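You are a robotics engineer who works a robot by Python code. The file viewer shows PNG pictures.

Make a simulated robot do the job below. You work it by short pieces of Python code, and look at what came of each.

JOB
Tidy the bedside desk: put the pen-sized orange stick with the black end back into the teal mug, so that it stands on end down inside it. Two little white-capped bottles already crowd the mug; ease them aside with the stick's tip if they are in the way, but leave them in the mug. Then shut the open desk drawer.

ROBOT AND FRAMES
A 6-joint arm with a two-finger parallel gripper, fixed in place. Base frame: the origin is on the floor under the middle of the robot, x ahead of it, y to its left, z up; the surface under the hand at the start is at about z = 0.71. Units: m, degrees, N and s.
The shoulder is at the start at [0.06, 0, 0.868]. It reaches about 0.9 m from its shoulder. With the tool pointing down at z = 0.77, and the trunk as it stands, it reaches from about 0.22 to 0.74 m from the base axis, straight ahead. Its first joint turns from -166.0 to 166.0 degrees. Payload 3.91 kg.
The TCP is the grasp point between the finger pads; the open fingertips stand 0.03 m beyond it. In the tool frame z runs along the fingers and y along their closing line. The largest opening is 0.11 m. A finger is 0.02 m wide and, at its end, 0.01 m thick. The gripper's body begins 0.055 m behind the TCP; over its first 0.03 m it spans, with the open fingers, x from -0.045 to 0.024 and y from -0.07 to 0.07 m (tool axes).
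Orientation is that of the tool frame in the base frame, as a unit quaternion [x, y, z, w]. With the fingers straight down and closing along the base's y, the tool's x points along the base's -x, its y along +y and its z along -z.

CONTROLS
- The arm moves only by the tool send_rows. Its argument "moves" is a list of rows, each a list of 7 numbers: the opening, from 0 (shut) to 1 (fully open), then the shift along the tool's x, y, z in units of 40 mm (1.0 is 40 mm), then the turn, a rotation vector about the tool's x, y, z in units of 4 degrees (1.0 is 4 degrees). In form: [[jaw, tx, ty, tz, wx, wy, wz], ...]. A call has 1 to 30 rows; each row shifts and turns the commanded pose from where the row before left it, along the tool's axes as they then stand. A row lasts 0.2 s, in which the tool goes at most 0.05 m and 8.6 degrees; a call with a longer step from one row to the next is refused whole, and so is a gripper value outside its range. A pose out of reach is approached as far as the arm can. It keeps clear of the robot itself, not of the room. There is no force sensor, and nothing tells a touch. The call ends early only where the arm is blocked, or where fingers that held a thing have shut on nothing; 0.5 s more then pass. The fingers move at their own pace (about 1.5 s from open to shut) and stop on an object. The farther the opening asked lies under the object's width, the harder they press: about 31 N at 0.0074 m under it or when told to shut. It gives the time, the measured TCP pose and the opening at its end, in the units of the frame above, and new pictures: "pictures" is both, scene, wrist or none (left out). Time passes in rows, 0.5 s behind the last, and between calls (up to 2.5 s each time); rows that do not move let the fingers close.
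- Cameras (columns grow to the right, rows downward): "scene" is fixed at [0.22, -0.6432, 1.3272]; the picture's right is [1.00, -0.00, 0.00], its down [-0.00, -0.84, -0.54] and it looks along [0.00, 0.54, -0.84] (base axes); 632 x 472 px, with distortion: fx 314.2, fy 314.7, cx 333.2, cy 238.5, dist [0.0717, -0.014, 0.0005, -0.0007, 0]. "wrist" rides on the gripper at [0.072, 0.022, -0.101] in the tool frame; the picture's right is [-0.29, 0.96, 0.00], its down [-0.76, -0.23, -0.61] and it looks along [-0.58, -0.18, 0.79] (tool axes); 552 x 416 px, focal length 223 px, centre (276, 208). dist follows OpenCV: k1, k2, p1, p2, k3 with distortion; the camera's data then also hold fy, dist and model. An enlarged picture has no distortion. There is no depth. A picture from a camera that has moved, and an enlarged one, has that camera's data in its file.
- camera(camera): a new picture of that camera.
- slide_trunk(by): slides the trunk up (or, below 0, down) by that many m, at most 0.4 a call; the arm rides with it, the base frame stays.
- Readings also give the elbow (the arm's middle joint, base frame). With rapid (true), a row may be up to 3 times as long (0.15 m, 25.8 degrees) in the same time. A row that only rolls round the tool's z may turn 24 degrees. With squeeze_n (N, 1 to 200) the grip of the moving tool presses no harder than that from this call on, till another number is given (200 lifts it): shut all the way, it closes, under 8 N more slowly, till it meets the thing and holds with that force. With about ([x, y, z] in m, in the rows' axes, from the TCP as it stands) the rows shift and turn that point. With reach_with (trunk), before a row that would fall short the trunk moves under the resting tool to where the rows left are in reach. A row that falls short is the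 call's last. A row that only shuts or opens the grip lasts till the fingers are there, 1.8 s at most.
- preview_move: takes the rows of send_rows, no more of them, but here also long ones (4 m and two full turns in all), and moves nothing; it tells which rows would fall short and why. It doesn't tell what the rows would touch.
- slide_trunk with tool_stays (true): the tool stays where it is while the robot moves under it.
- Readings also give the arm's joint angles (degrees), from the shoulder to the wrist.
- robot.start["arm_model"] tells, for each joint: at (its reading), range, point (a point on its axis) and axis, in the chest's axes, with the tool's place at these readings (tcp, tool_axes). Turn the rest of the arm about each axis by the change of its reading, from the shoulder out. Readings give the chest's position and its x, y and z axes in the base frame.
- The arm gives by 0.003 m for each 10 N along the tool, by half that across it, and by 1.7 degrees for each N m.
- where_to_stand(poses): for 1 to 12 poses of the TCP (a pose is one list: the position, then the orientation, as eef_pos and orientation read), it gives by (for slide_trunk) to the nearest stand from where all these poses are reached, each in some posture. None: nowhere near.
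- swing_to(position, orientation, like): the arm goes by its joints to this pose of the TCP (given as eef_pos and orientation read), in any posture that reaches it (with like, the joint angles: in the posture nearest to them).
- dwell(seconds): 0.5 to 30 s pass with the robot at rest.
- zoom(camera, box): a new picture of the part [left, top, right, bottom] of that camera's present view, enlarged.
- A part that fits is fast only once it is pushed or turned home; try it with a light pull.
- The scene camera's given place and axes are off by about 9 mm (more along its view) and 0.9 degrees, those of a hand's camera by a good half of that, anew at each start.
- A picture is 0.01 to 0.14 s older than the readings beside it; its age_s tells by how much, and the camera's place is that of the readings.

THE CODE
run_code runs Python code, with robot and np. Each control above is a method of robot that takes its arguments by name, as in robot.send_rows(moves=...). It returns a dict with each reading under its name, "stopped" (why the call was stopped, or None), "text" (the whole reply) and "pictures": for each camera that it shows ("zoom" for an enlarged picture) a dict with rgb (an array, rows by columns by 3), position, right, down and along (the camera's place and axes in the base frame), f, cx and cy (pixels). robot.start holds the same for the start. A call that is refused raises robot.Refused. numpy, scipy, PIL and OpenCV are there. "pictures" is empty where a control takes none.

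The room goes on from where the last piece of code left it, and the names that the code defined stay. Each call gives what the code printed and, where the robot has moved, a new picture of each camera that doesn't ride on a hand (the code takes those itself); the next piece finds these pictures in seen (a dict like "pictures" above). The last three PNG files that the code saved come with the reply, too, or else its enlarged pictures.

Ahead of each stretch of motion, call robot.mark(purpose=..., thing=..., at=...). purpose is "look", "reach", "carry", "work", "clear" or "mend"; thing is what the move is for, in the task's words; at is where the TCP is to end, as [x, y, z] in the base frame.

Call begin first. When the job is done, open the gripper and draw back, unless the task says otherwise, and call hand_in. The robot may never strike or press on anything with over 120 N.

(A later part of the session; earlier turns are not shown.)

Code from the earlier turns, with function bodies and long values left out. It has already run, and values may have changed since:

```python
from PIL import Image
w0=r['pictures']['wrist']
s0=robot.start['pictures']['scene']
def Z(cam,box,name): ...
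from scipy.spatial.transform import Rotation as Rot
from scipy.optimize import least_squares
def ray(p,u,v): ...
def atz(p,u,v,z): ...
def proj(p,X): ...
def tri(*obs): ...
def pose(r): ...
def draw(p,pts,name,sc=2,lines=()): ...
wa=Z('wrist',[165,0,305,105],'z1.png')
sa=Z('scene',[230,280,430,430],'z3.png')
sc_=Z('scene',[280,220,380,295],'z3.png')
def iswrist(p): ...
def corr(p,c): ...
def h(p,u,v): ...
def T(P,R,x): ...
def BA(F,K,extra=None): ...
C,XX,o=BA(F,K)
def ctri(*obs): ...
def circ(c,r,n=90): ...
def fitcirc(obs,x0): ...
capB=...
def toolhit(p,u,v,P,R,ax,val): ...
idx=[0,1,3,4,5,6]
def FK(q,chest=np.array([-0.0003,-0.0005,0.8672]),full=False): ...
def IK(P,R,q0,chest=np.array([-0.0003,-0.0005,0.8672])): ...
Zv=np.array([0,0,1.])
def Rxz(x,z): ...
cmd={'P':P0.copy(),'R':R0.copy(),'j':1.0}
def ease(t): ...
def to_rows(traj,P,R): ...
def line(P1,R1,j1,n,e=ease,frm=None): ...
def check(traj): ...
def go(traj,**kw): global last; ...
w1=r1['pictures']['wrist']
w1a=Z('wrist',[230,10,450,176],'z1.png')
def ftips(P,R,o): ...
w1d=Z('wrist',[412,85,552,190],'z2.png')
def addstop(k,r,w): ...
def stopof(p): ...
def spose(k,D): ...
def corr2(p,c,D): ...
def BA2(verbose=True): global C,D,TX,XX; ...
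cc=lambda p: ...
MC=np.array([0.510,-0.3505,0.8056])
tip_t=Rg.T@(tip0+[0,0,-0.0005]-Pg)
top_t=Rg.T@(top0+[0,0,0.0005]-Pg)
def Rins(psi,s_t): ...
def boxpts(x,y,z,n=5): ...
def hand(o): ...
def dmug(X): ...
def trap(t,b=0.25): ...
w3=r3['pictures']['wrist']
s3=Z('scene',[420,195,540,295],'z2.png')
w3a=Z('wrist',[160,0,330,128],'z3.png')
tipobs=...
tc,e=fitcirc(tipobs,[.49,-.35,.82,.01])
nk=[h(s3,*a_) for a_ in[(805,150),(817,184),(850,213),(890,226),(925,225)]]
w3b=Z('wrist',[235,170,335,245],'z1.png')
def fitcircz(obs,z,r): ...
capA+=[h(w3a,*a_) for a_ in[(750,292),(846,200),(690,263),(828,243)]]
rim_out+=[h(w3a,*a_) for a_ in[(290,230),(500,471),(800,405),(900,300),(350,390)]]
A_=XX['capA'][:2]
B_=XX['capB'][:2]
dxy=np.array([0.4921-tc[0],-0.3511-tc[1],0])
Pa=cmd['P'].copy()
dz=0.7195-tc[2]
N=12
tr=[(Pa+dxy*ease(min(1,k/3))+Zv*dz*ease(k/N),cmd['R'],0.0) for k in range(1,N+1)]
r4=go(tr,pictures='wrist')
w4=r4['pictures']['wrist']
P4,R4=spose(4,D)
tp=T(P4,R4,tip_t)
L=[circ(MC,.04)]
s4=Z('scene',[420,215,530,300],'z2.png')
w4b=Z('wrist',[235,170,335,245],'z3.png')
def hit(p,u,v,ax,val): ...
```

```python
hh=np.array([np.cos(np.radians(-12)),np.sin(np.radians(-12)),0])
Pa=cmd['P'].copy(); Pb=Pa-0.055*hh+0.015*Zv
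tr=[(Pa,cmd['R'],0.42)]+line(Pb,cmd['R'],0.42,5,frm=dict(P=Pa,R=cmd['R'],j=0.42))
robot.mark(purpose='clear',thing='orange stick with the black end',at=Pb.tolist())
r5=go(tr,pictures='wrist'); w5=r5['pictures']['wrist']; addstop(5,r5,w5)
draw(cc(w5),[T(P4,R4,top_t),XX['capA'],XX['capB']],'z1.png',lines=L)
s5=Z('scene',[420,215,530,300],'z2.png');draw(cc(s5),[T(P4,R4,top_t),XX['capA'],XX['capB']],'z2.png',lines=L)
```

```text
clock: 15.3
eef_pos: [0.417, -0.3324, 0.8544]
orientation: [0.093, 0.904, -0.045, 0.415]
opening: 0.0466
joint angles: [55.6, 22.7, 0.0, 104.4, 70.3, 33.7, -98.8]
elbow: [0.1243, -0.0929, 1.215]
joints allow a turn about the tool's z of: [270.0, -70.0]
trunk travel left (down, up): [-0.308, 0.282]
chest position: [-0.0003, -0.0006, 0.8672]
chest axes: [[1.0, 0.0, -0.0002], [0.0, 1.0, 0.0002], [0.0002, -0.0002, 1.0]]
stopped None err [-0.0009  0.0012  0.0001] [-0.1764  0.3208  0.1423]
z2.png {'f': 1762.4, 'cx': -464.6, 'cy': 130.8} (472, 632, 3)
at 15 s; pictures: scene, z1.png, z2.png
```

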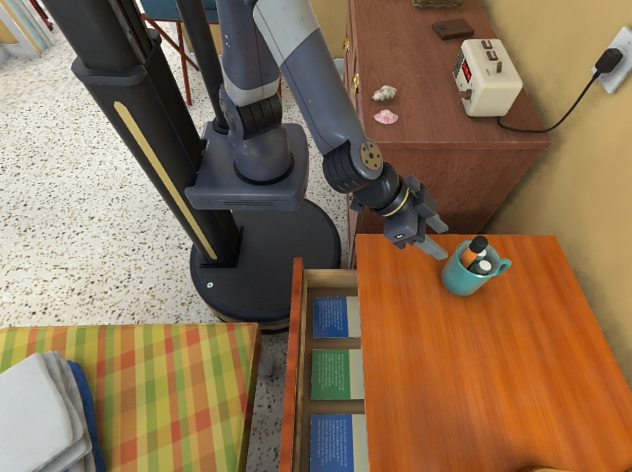

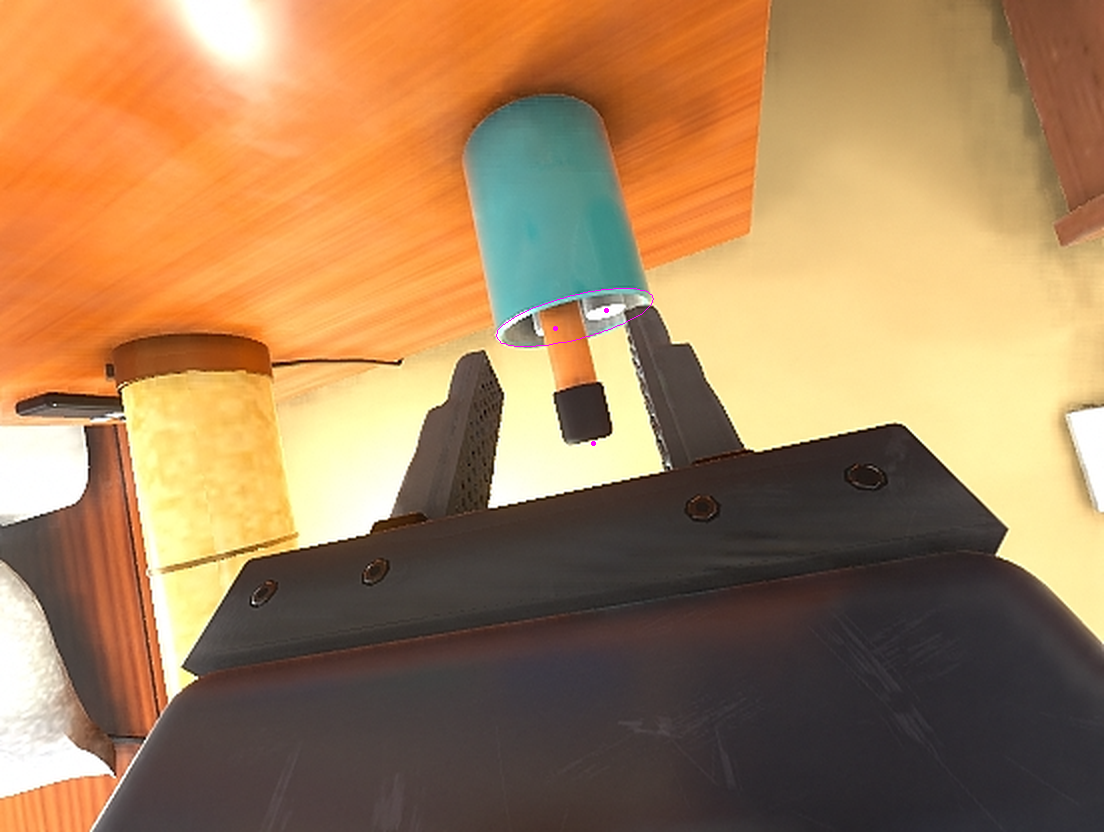

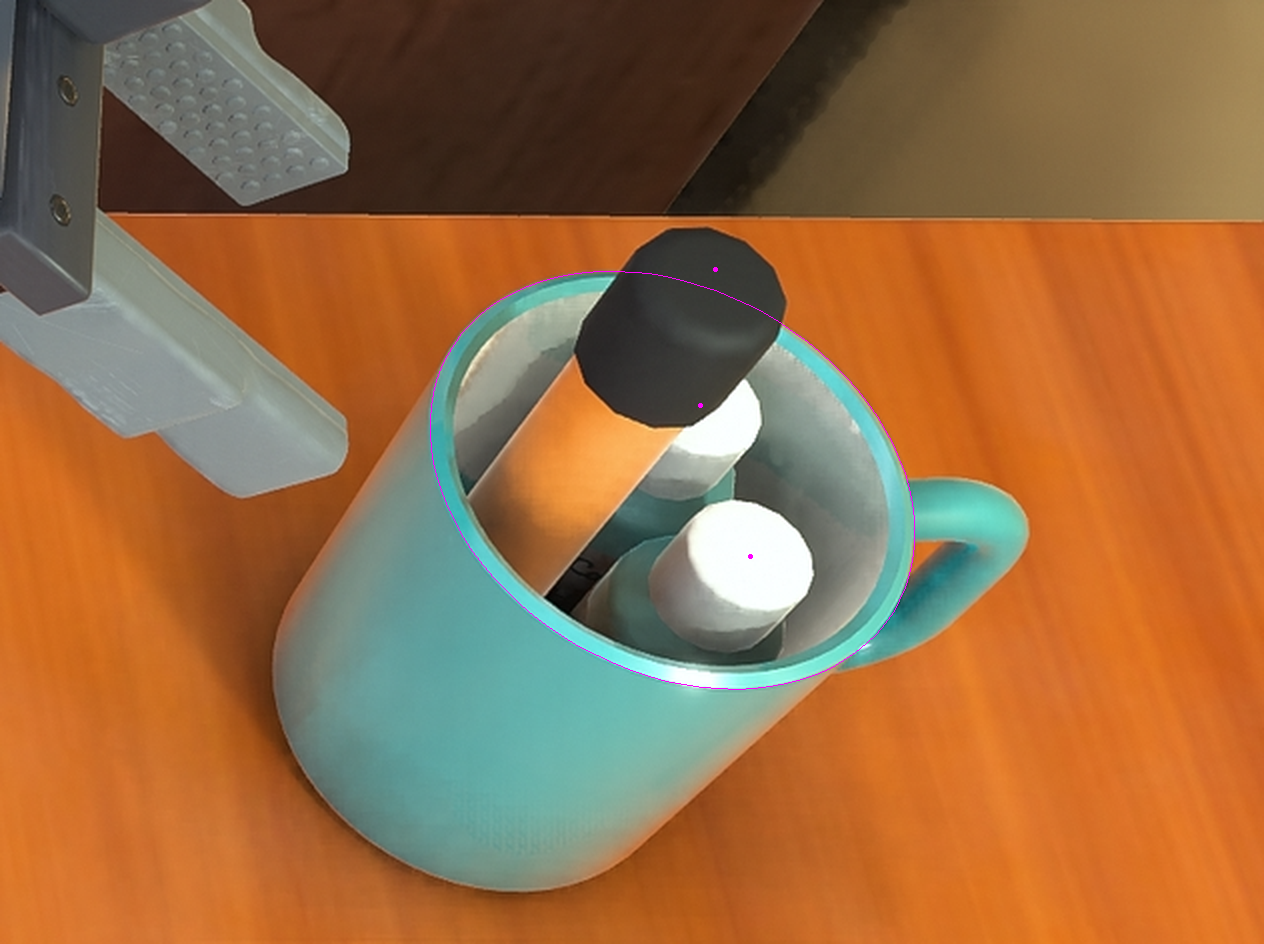

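```python
b=np.radians(45); Rd=Rxz(np.array([-np.cos(b),0,-np.sin(b)]),np.array([np.sin(b),0,-np.cos(b)]))
ct=np.array([-.01,0,.03]); Pd=np.array([0.135,-0.58,0.622])-Rd@ct; print(Pd)
def bez(Ps,t):
    Ps=[np.array(p) for p in Ps]
    while len(Ps)>1: Ps=[(1-t)*a_+t*b_ for a_,b_ in zip(Ps,Ps[1:])]
    return Ps[0]
def curve(Ps,R1,jf,n,e=lambda t:trap(t,.25)):
    ts=np.linspace(0,1,400);X=np.array([bez(Ps,t) for t in ts]);l=np.r_[0,np.cumsum(np.linalg.norm(np.diff(X,axis=0),axis=1))]
    rv=Rot.from_matrix(cmd['R'].T@R1).as_rotvec()
    return [(bez(Ps,np.interp(e(k/n)*l[-1],l,ts)),cmd['R']@Rot.from_rotvec(rv*e(k/n)).as_matrix(),jf(k/n)) for k in range(1,n+1)]
def dbox(X,lo,hi): return np.linalg.norm(np.maximum(np.maximum(np.array(lo)-X,X-np.array(hi)),0),axis=1).min()
tr=curve([cmd['P'],[0.27,-0.43,0.83],[0.055,-0.575,0.78],Pd],Rd,lambda t:0.42*(1-np.clip((t-.15)/.6,0,1)),20)
q=np.array(r5['joint angles'])[idx]
for P,R,j in tr:
    q,e=IK(P,R,q);H=P+hand(j*.11)@R.T
    print(P.round(3),'drawer %.3f desk %.3f mug %.3f'%(dbox(H,[.153,-1,.53],[.3,-.27,.665]),dbox(H,[.297,-1,.5],[.75,-.235,.71]),dmug(H)),q.round(0))
check(tr)
```

```text
[ 0.1067 -0.58    0.6361]
[ 0.415 -0.335  0.854] drawer 0.168 desk 0.116 mug 0.046 [ 56.  23. 104.  71.  34. -99.]
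[ 0.407 -0.341  0.852] drawer 0.167 desk 0.115 mug 0.049 [  58.   23.  104.   70.   36. -100.]
[ 0.393 -0.35   0.85 ] drawer 0.165 desk 0.112 mug 0.056 [  60.   24.  104.   70.   38. -102.]
[ 0.374 -0.363  0.846] drawer 0.161 desk 0.108 mug 0.069 [  64.   25.  103.   69.   41. -104.]
[ 0.349 -0.379  0.842] drawer 0.157 desk 0.103 mug 0.090 [  69.   26.  102.   67.   44. -106.]
[ 0.321 -0.397  0.835] drawer 0.146 desk 0.097 mug 0.118 [  74.   28.  101.   65.   48. -109.]
[ 0.294 -0.416  0.829] drawer 0.136 desk 0.090 mug 0.148 [  78.   30.   98.   63.   52. -111.]
[ 0.267 -0.434  0.821] drawer 0.128 desk 0.084 mug 0.179 [  82.   33.   95.   61.   55. -113.]
[ 0.24  -0.453  0.812] drawer 0.119 desk 0.084 mug 0.211 [  86.   36.   92.   58.   58. -115.]
[ 0.214 -0.471  0.802] drawer 0.109 desk 0.092 mug 0.243 [  89.   39.   88.   56.   61. -116.]
[ 0.189 -0.49   0.791] drawer 0.097 desk 0.103 mug 0.275 [  92.   43.   84.   54.   64. -117.]
[ 0.165 -0.508  0.777] drawer 0.083 desk 0.115 mug 0.306 [  95.   47.   79.   52.   67. -118.]
[ 0.142 -0.527  0.761] drawer 0.067 desk 0.131 mug 0.335 [  97.   51.   74.   51.   69. -119.]
[ 0.122 -0.544  0.74 ] drawer 0.049 desk 0.147 mug 0.362 [  99.   56.   69.   49.   71. -120.]
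[ 0.106 -0.56   0.715] drawer 0.038 desk 0.161 mug 0.384 [ 100.   61.   64.   48.   72. -121.]
[ 0.099 -0.571  0.688] drawer 0.026 desk 0.168 mug 0.395 [ 101.   65.   59.   48.   72. -122.]
[ 0.1   -0.577  0.665] drawer 0.024 desk 0.168 mug 0.398 [ 100.   69.   57.   47.   72. -122.]
[ 0.103 -0.579  0.649] drawer 0.021 desk 0.165 mug 0.396 [ 100.   71.   56.   48.   71. -123.]
[ 0.106 -0.58   0.639] drawer 0.018 desk 0.162 mug 0.394 [ 100.   72.   55.   48.   71. -123.]
[ 0.107 -0.58   0.636] drawer 0.017 desk 0.161 mug 0.393 [ 100.   72.   55.   48.   71. -123.]
max step 0.03355732391819233 0.8570189514892254
every row is in reach
at 15 s; pictures: scene
```

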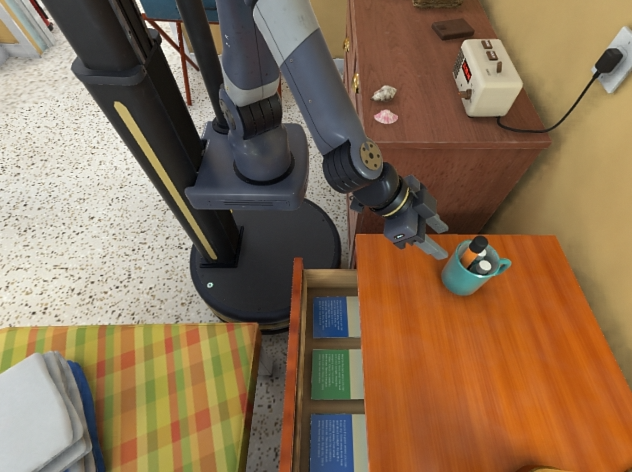

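```python
robot.mark(purpose='reach',thing='open desk drawer',at=Pd.tolist())
r6=go(tr,pictures='wrist'); w6=r6['pictures']['wrist']; addstop(6,r6,w6)
draw(cc(w6),[XX['dfo'],XX['dfi'],XX['corner']],'z1.png')
w6a=Z('wrist',[380,60,552,190],'z2.png');draw(cc(w6a),[],'z2.png')
```

```text
clock: 20.4
eef_pos: [0.1067, -0.5807, 0.6387]
orientation: [0.0, 0.924, -0.002, 0.382]
opening: 0.0001
joint angles: [99.7, 71.7, 0.0, 55.2, 47.6, 70.4, -123.4]
elbow: [0.0006, -0.3338, 1.0102]
joints allow a turn about the tool's z of: [290.0, -40.0]
trunk travel left (down, up): [-0.308, 0.282]
chest position: [-0.0002, -0.0013, 0.8679]
chest axes: [[1.0, 0.0, 0.0005], [0.0, 1.0, 0.0011], [-0.0005, -0.0011, 1.0]]
stopped None err [-0.     -0.0007  0.0026] [-0.2118  0.0776 -0.0877]
z2.png {'f': 714.9, 'cx': -331.2, 'cy': 473.6} (416, 552, 3)
at 20 s; pictures: scene, z1.png, z2.png
```

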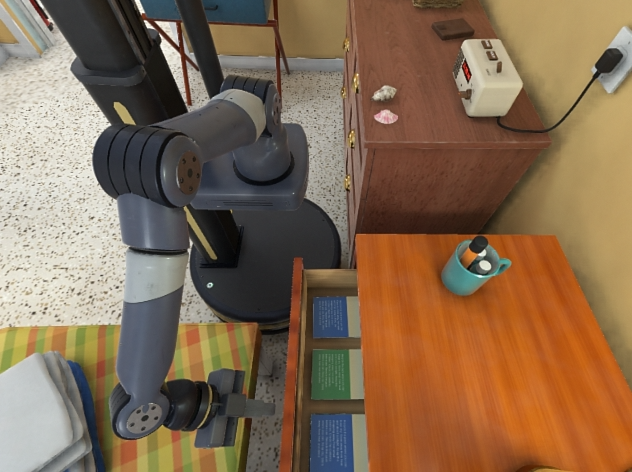

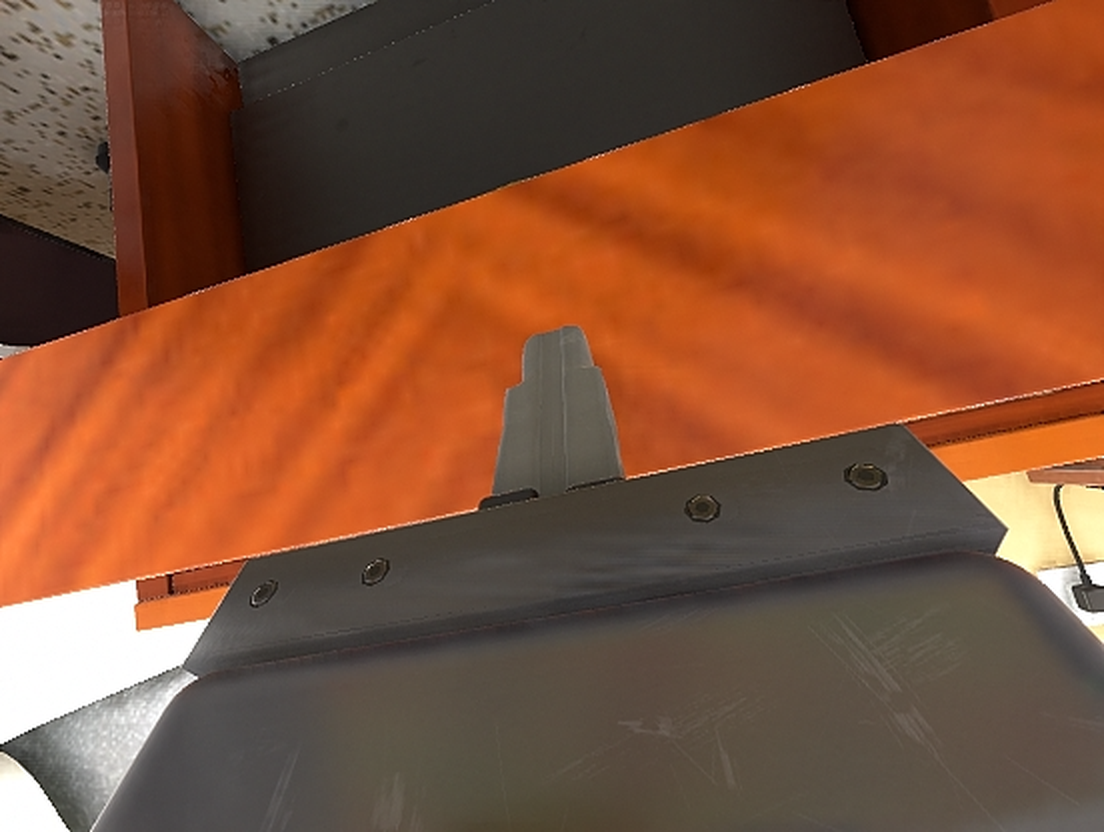

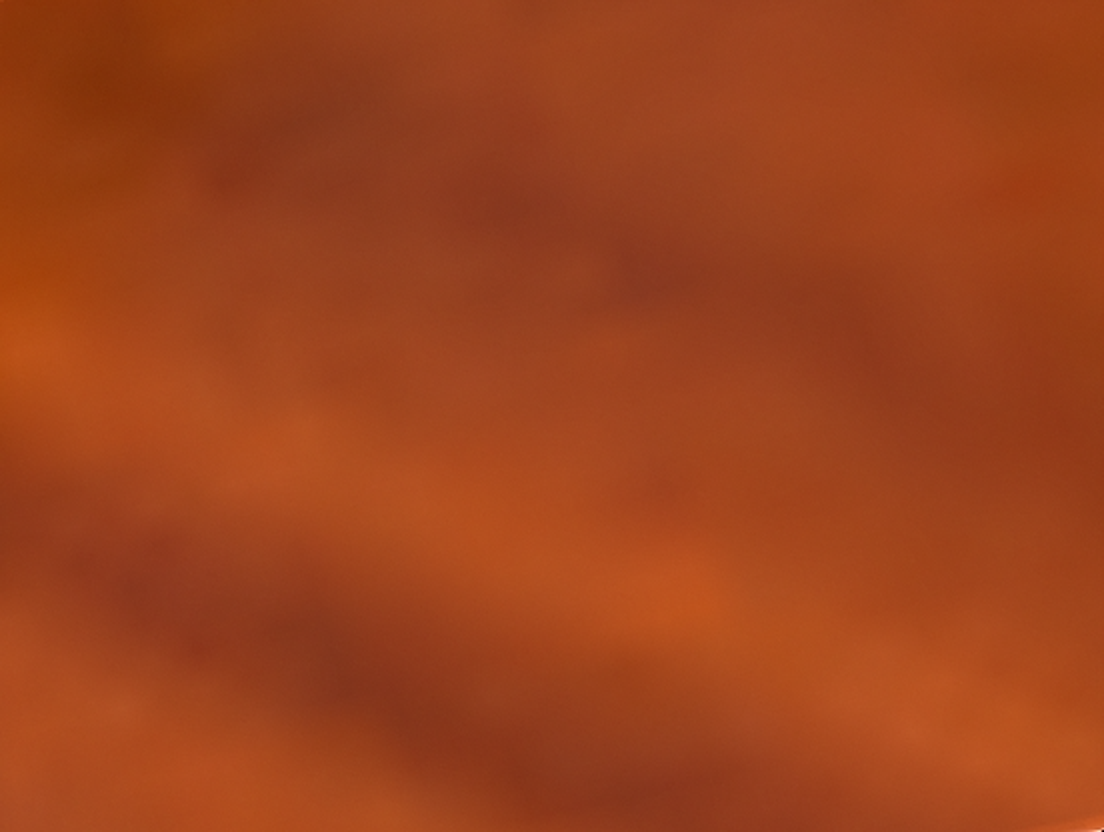

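```python
w6a=Z('wrist',[50,260,142,329],'z1.png');draw(cc(w6a),[],'z1.png')
w6b=Z('wrist',[445,170,552,250],'z2.png');draw(cc(w6b),[],'z2.png')
P6,R6=spose(6,D)
s6=Z('scene',[240,360,380,465],'z3.png');draw(cc(s6),[T(P6,R6,ct)],'z3.png')
print(T(P6,R6,ct))
print('front top',hit(*h(w6,135,581),0,.154),hit(*h(w6,1000,401),0,.154),'bottom',hit(*h(w6,500,187),0,.154))
```

```text
z1.png {'f': 1340.5, 'cx': 1356.0, 'cy': -311.0} (416, 552, 3)
z2.png {'f': 1152.6, 'cx': -871.9, 'cy': 197.7} (416, 552, 3)
z3.png {'f': 1439.8, 'cx': 419.9, 'cy': -538.9} (472, 632, 3)
[ 0.1347 -0.5808  0.6256]
front top [ 0.154  -0.8068  0.6646] [ 0.154  -0.4435  0.6646] bottom [ 0.154  -0.5945  0.5303]
at 20 s; pictures: z1.png, z2.png, z3.png
```

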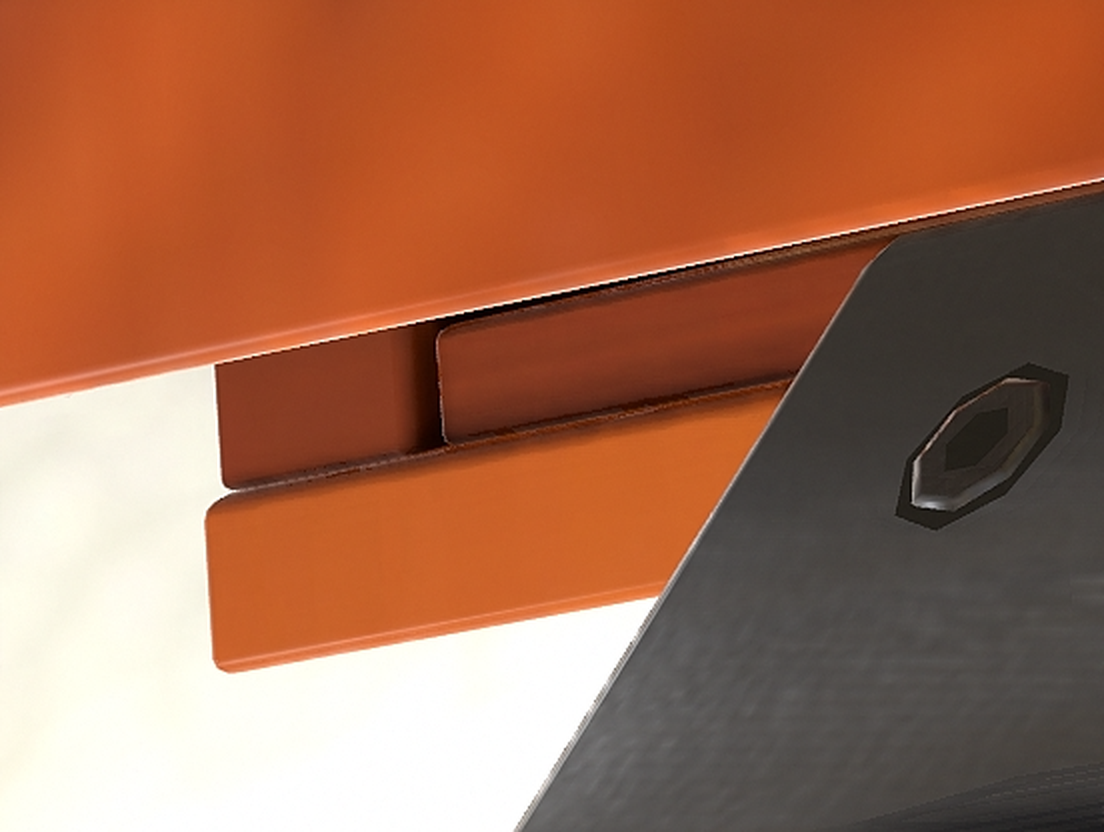

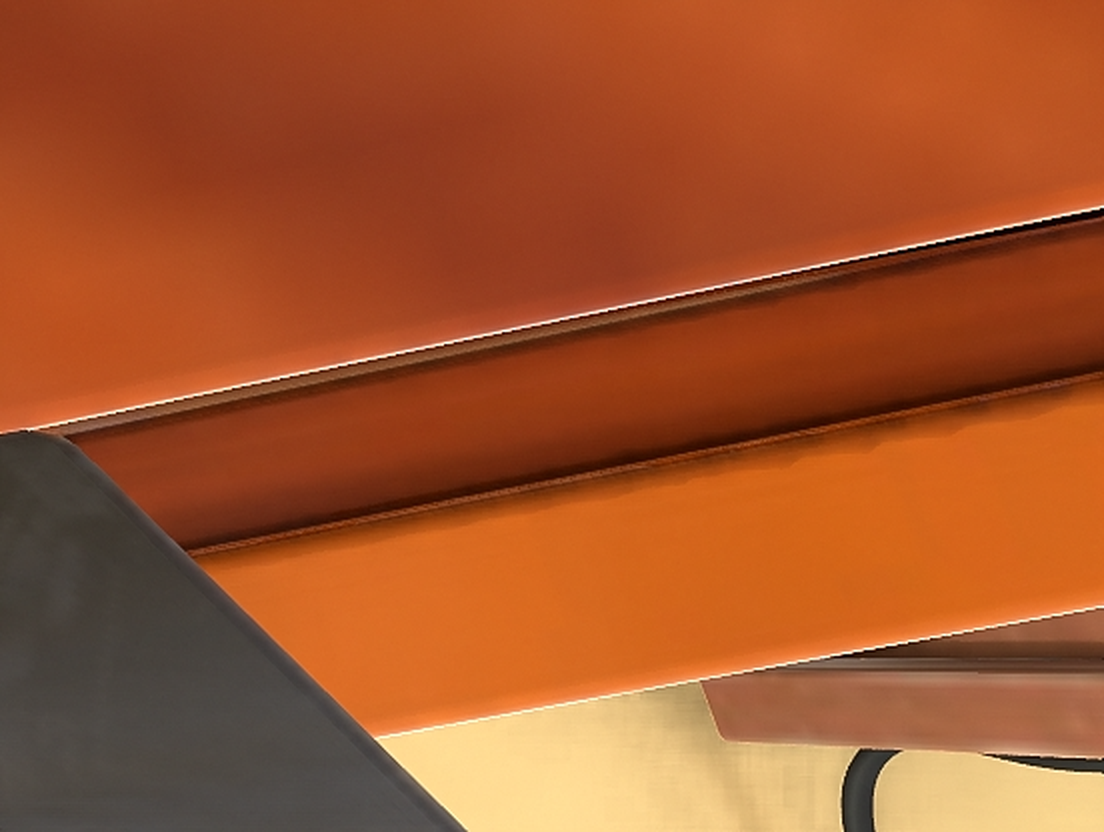

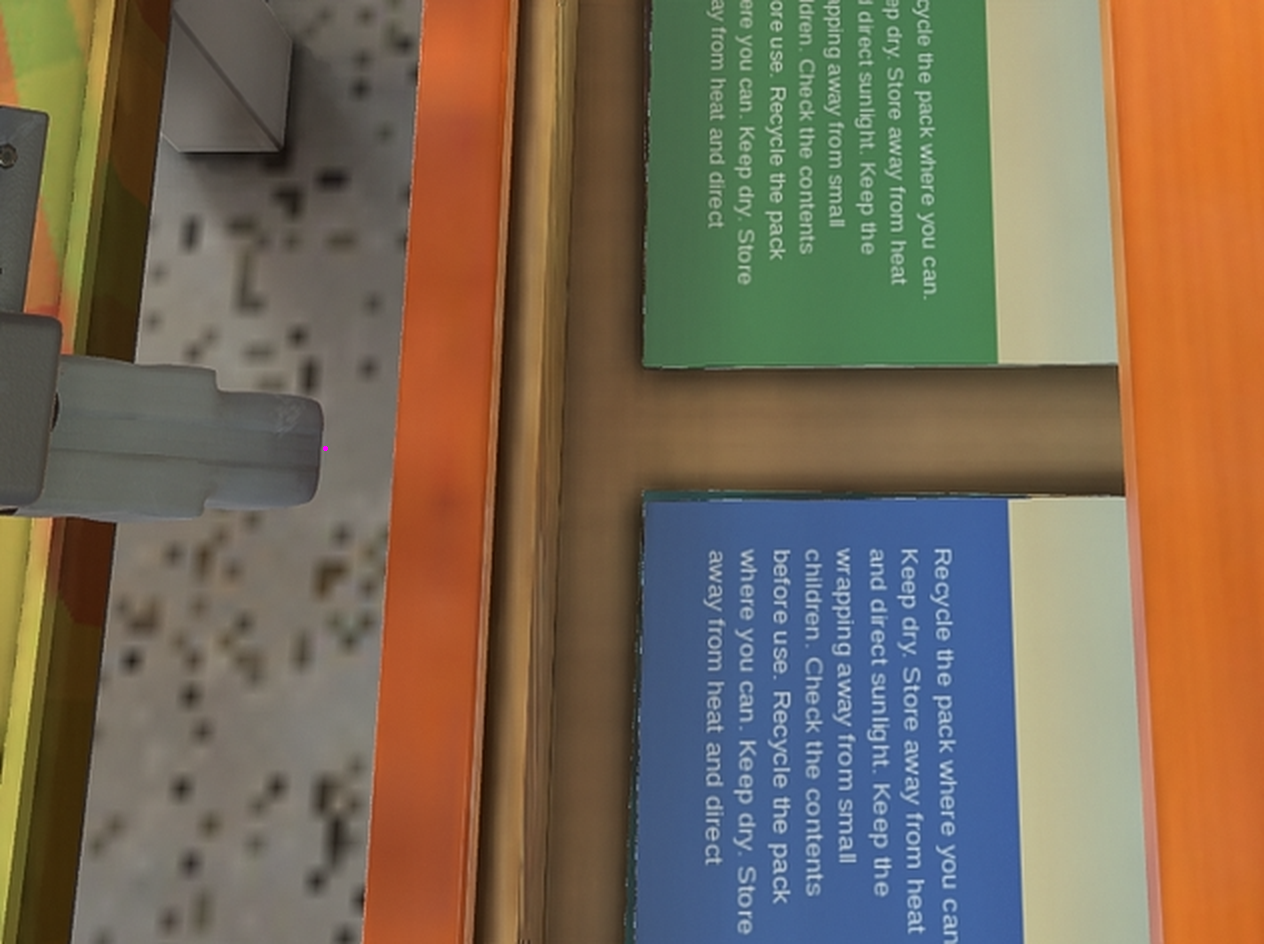

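```python
Pe=cmd['P']+[0.287-0.135,0,-0.002]
tr=line(Pe,Rd,0.0,14); check(tr)
robot.mark(purpose='work',thing='open desk drawer',at=(Pe+[0.014,0,0]).tolist())
r7=go(tr,pictures='wrist'); w7=r7['pictures']['wrist']; addstop(7,r7,w7)
P7,R7=spose(7,D);print(T(P7,R7,ct))
draw(cc(w7),[],'z1.png')
s7=Z('scene',[305,360,415,442],'z2.png');draw(cc(s7),[T(P7,R7,ct)],'z2.png')
s7b=Z('scene',[305,220,405,295],'z3.png');draw(cc(s7b),[],'z3.png')
```

```text
max step 0.016176327237238153 1.7830133181292633e-16
every row is in reach
clock: 23.5
eef_pos: [0.2536, -0.5807, 0.6374]
orientation: [0.0, 0.926, -0.003, 0.378]
opening: 0.0001
joint angles: [85.0, 71.0, 0.0, 56.9, 53.2, 60.5, -116.1]
elbow: [0.0874, -0.3332, 1.0152]
joints allow a turn about the tool's z of: [280.0, -50.0]
trunk travel left (down, up): [-0.308, 0.282]
chest position: [-0.0003, -0.0013, 0.8679]
chest axes: [[1.0, -0.0001, 0.0006], [0.0001, 1.0, 0.0011], [-0.0006, -0.0011, 1.0]]
stopped None err [-0.0051 -0.0007  0.0033] [-0.3175  0.5887 -0.1315]
[ 0.2824 -0.5815  0.6226]
z2.png {'f': 1828.7, 'cx': 162.2, 'cy': -687.2} (472, 632, 3)
z3.png {'f': 1986.7, 'cx': 178.7, 'cy': 116.6} (472, 632, 3)
at 24 s; pictures: scene, z1.png, z2.png, z3.png
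```

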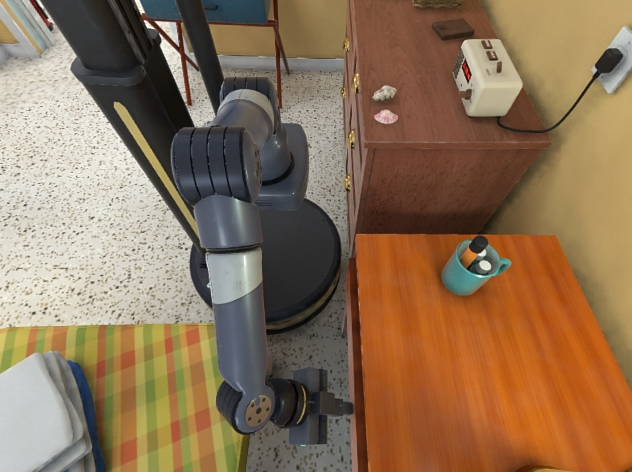

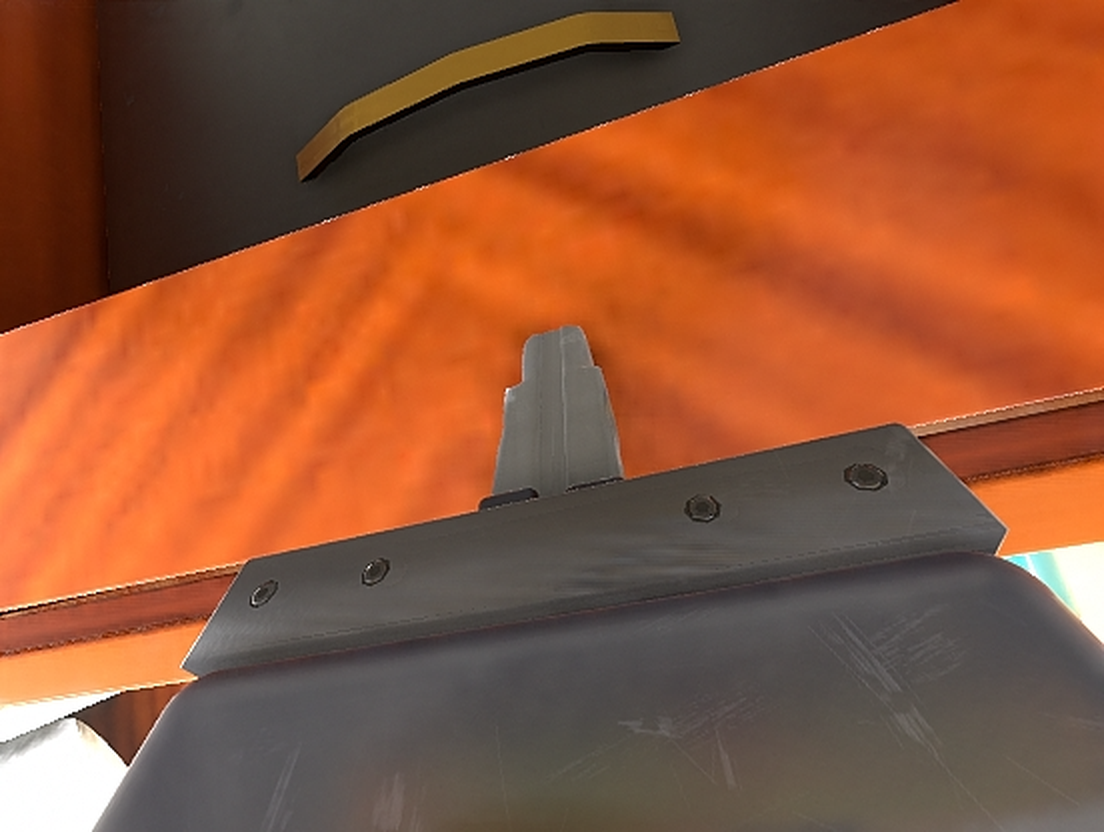

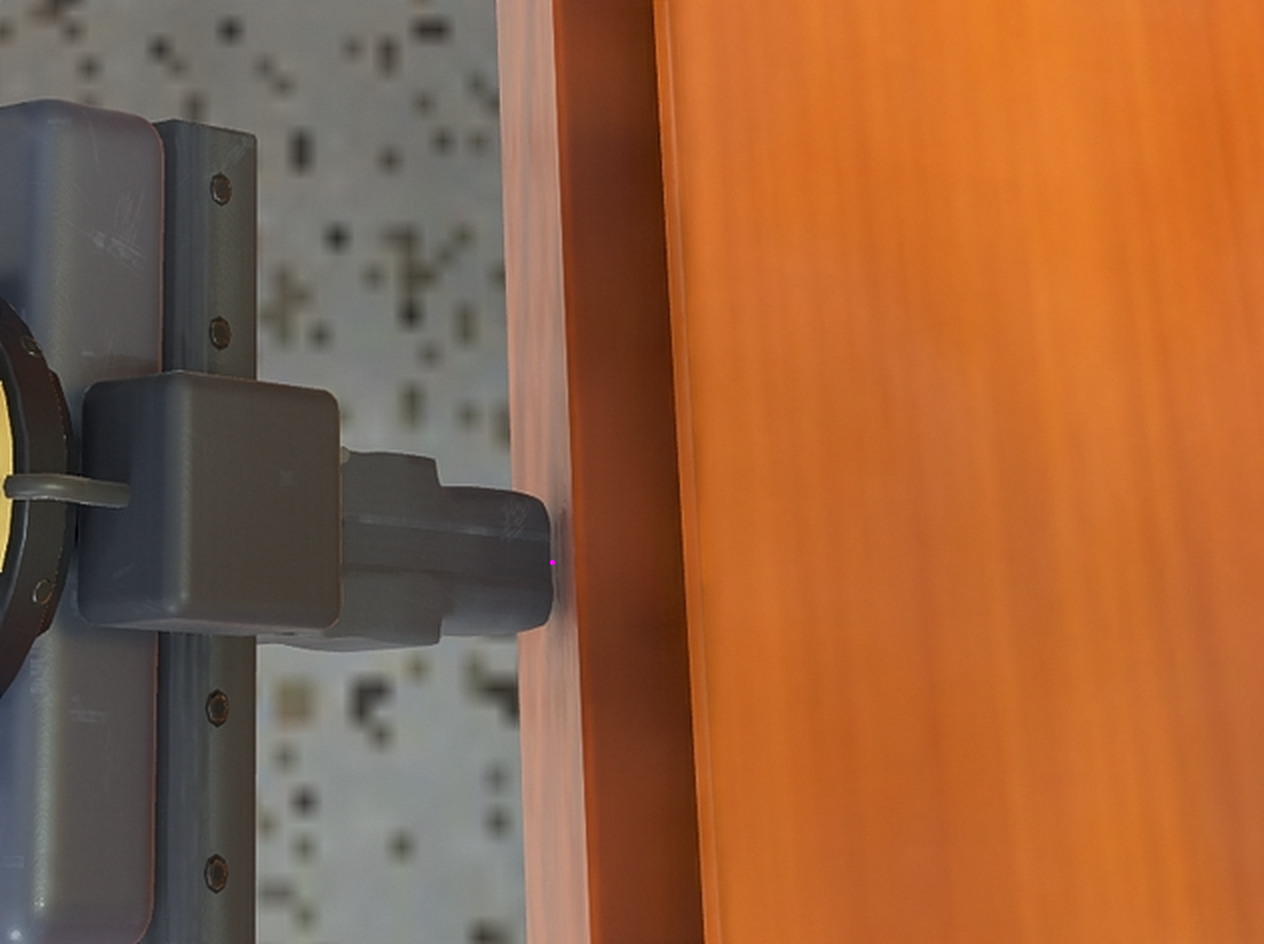

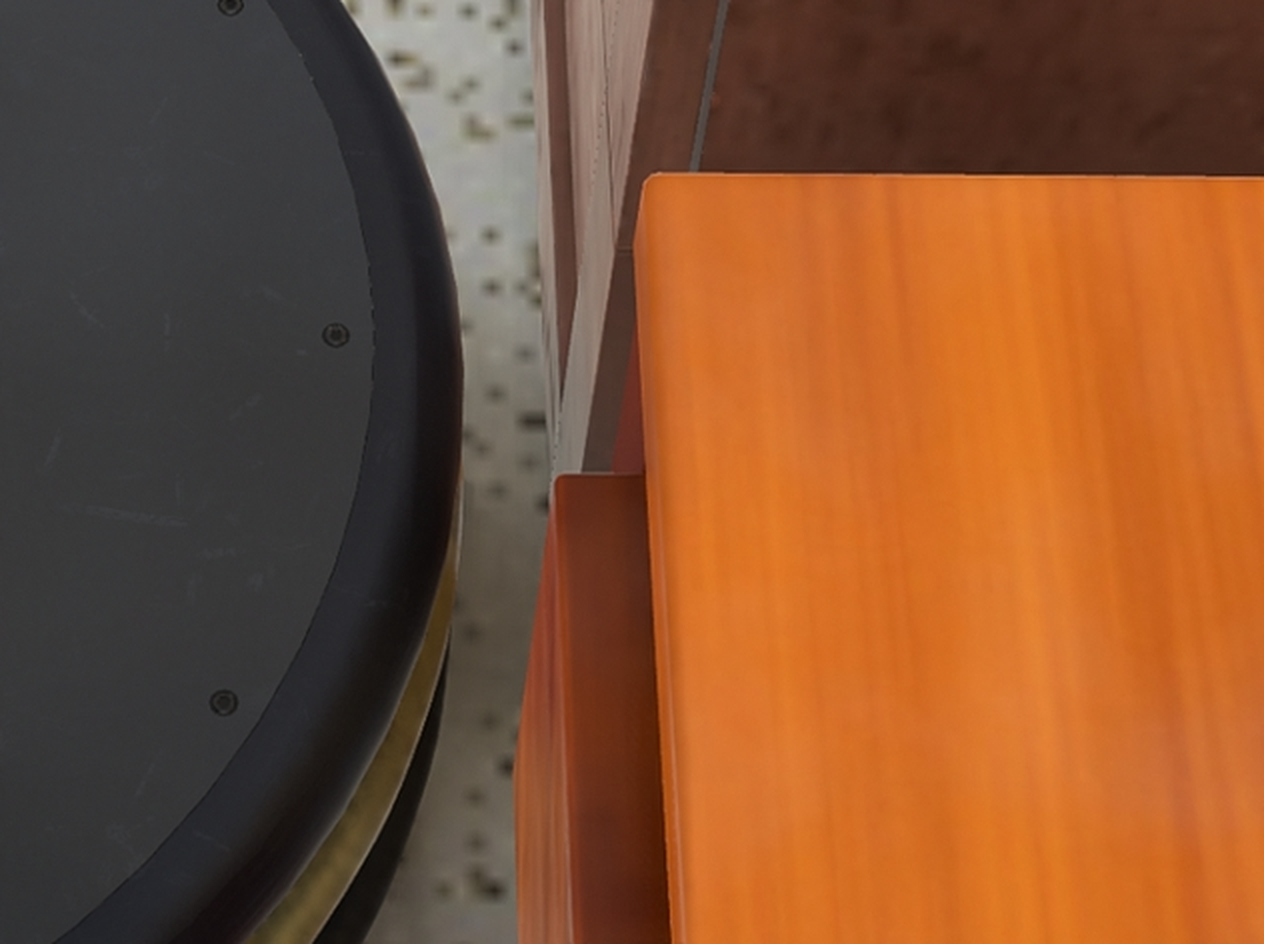

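```python
Pe=cmd['P']+[0.004,0,0]
robot.mark(purpose='work',thing='open desk drawer',at=Pe.tolist())
r8=go(line(Pe,Rd,0.0,2),pictures='wrist'); w8=r8['pictures']['wrist']; addstop(8,r8,w8)
P8,R8=spose(8,D);print(T(P8,R8,ct))
s8=Z('scene',[305,360,415,442],'z2.png');draw(cc(s8),[T(P8,R8,ct)],'z2.png')
s8b=Z('scene',[305,220,405,295],'z3.png');draw(cc(s8b),[],'z3.png')
for im in(s7,s8):
    for v in(40,420):
        g=im['rgb'][v-3:v+4].astype(float).mean(0); d=np.abs(np.diff(g,axis=0)).sum(1)
        print(v,[(int(i),int(d[i])) for i in range(235,370) if d[i]>45],end=' | ')
    print()
```

```text
clock: 24.4
eef_pos: [0.2577, -0.5809, 0.6371]
orientation: [-0.001, 0.926, -0.003, 0.378]
opening: 0.0001
joint angles: [84.7, 71.1, 0.0, 56.7, 53.3, 60.4, -116.0]
elbow: [0.0903, -0.3338, 1.0142]
joints allow a turn about the tool's z of: [280.0, -50.0]
trunk travel left (down, up): [-0.308, 0.282]
chest position: [-0.0003, -0.0012, 0.8679]
chest axes: [[1.0, -0.0001, 0.0006], [0.0001, 1.0, 0.0011], [-0.0006, -0.0011, 1.0]]
stopped None err [-0.005  -0.0009  0.003 ] [-0.3614  0.5887 -0.0257]
[ 0.2862 -0.582   0.6238]
z2.png {'f': 1828.7, 'cx': 162.2, 'cy': -687.2} (472, 632, 3)
z3.png {'f': 1986.7, 'cx': 178.7, 'cy': 116.6} (472, 632, 3)
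40 [(248, 52), (249, 86), (277, 183), (328, 209), (329, 45), (334, 55), (335, 64)] | 420 [(261, 58), (292, 177), (348, 88), (349, 117)] | 
40 [(256, 115), (285, 47), (286, 147), (328, 196), (335, 66)] | 420 [(302, 174), (303, 72), (348, 95), (349, 125)] |
at 24 s; pictures: scene, z2.png, z3.png
```

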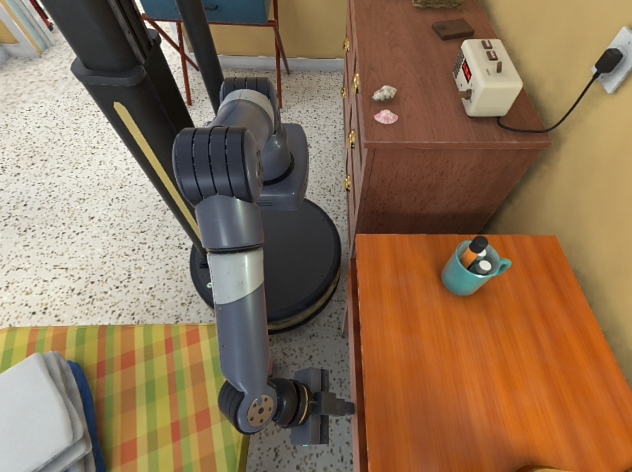

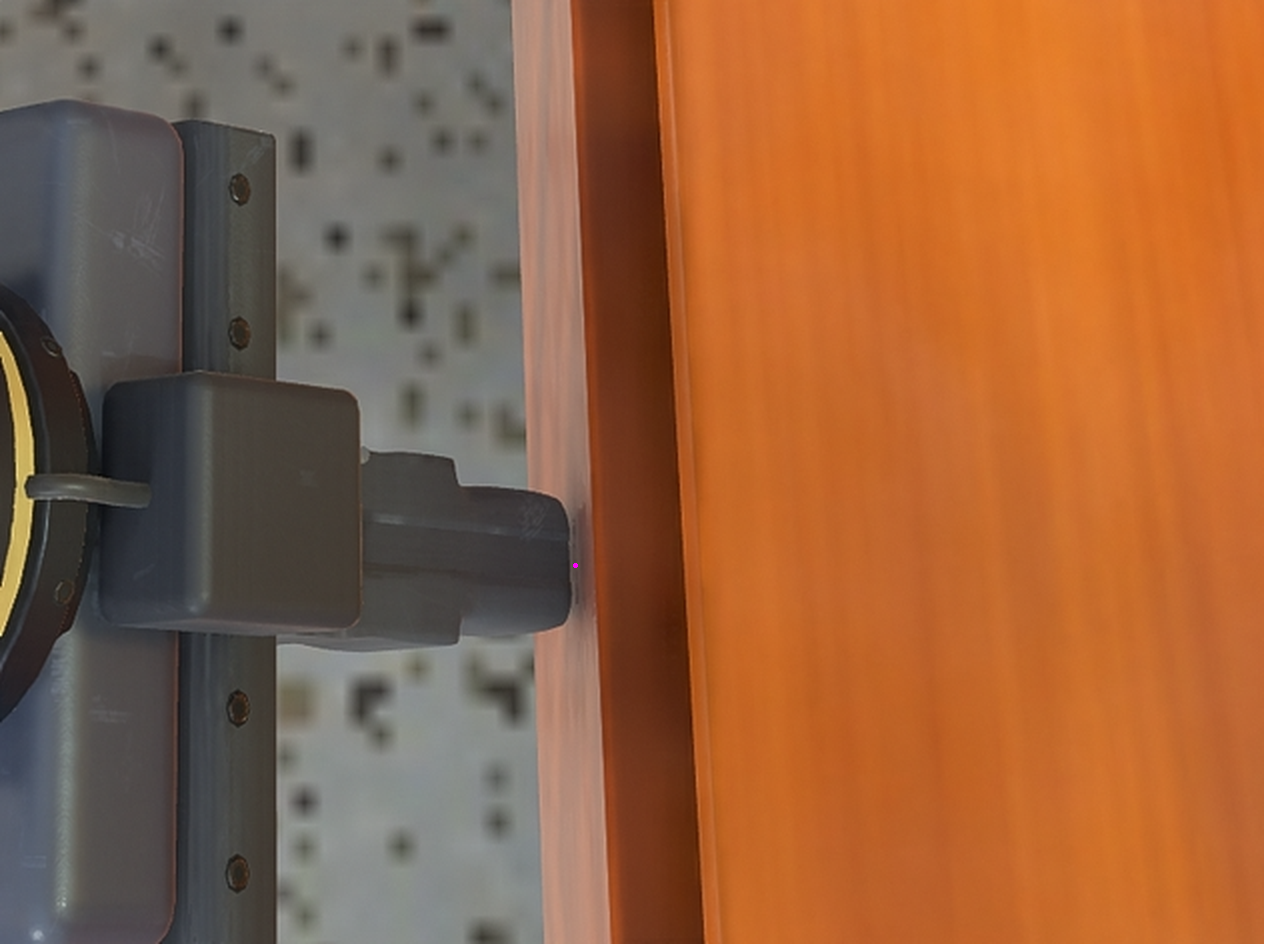

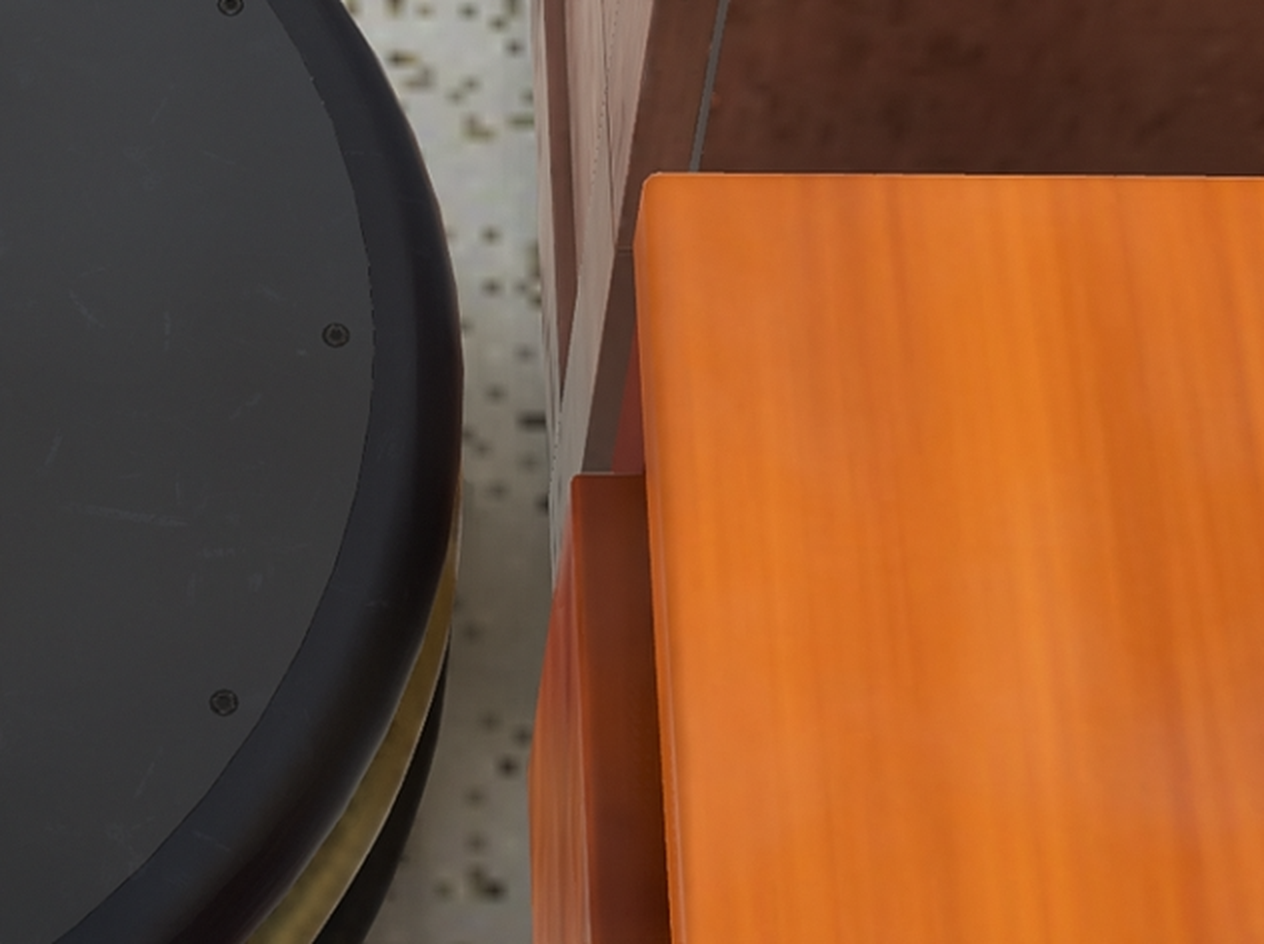

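```python
Pe=cmd['P']+[0.019,0,0]
robot.mark(purpose='work',thing='open desk drawer',at=Pe.tolist())
r9=go(line(Pe,Rd,0.0,4),pictures='wrist'); w9=r9['pictures']['wrist']; addstop(9,r9,w9)
P9,R9=spose(9,D);print(T(P9,R9,ct))
draw(cc(w9),[],'z1.png')
s9=Z('scene',[305,360,415,442],'z2.png');draw(cc(s9),[T(P9,R9,ct)],'z2.png')
s9b=Z('scene',[305,220,405,295],'z3.png');draw(cc(s9b),[],'z3.png')
for im in(s8,s9):
    for v in(40,420):
        g=im['rgb'][v-3:v+4].astype(float).mean(0); d=np.abs(np.diff(g,axis=0)).sum(1)
        print(v,[(int(i),int(d[i])) for i in range(235,370) if d[i]>40],end=' | ')
    print()
```

```text
clock: 25.4
eef_pos: [0.2754, -0.5816, 0.6374]
orientation: [0.0, 0.926, -0.003, 0.377]
opening: 0.0001
joint angles: [82.9, 71.3, 0.0, 56.2, 53.5, 59.4, -114.5]
elbow: [0.0992, -0.331, 1.0118]
joints allow a turn about the tool's z of: [280.0, -50.0]
trunk travel left (down, up): [-0.308, 0.282]
chest position: [-0.0005, -0.0013, 0.8679]
chest axes: [[1.0, -0.0003, 0.0007], [0.0003, 1.0, 0.0011], [-0.0007, -0.0011, 1.0]]
stopped None err [-0.0063 -0.0016  0.0033] [-0.3177  0.6948 -0.1316]
[ 0.3036 -0.5816  0.6234]
z2.png {'f': 1828.7, 'cx': 162.2, 'cy': -687.2} (472, 632, 3)
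z3.png {'f': 1986.7, 'cx': 178.7, 'cy': 116.6} (472, 632, 3)
40 [(256, 115), (285, 47), (286, 147), (327, 42), (328, 196), (329, 42), (334, 43), (335, 66)] | 420 [(269, 41), (270, 40), (302, 174), (303, 72), (348, 95), (349, 125), (350, 43)] | 
40 [(299, 66), (335, 120), (336, 40)] | 420 [(356, 46), (357, 76)] |
at 25 s; pictures: scene, z1.png, z2.png, z3.png
```

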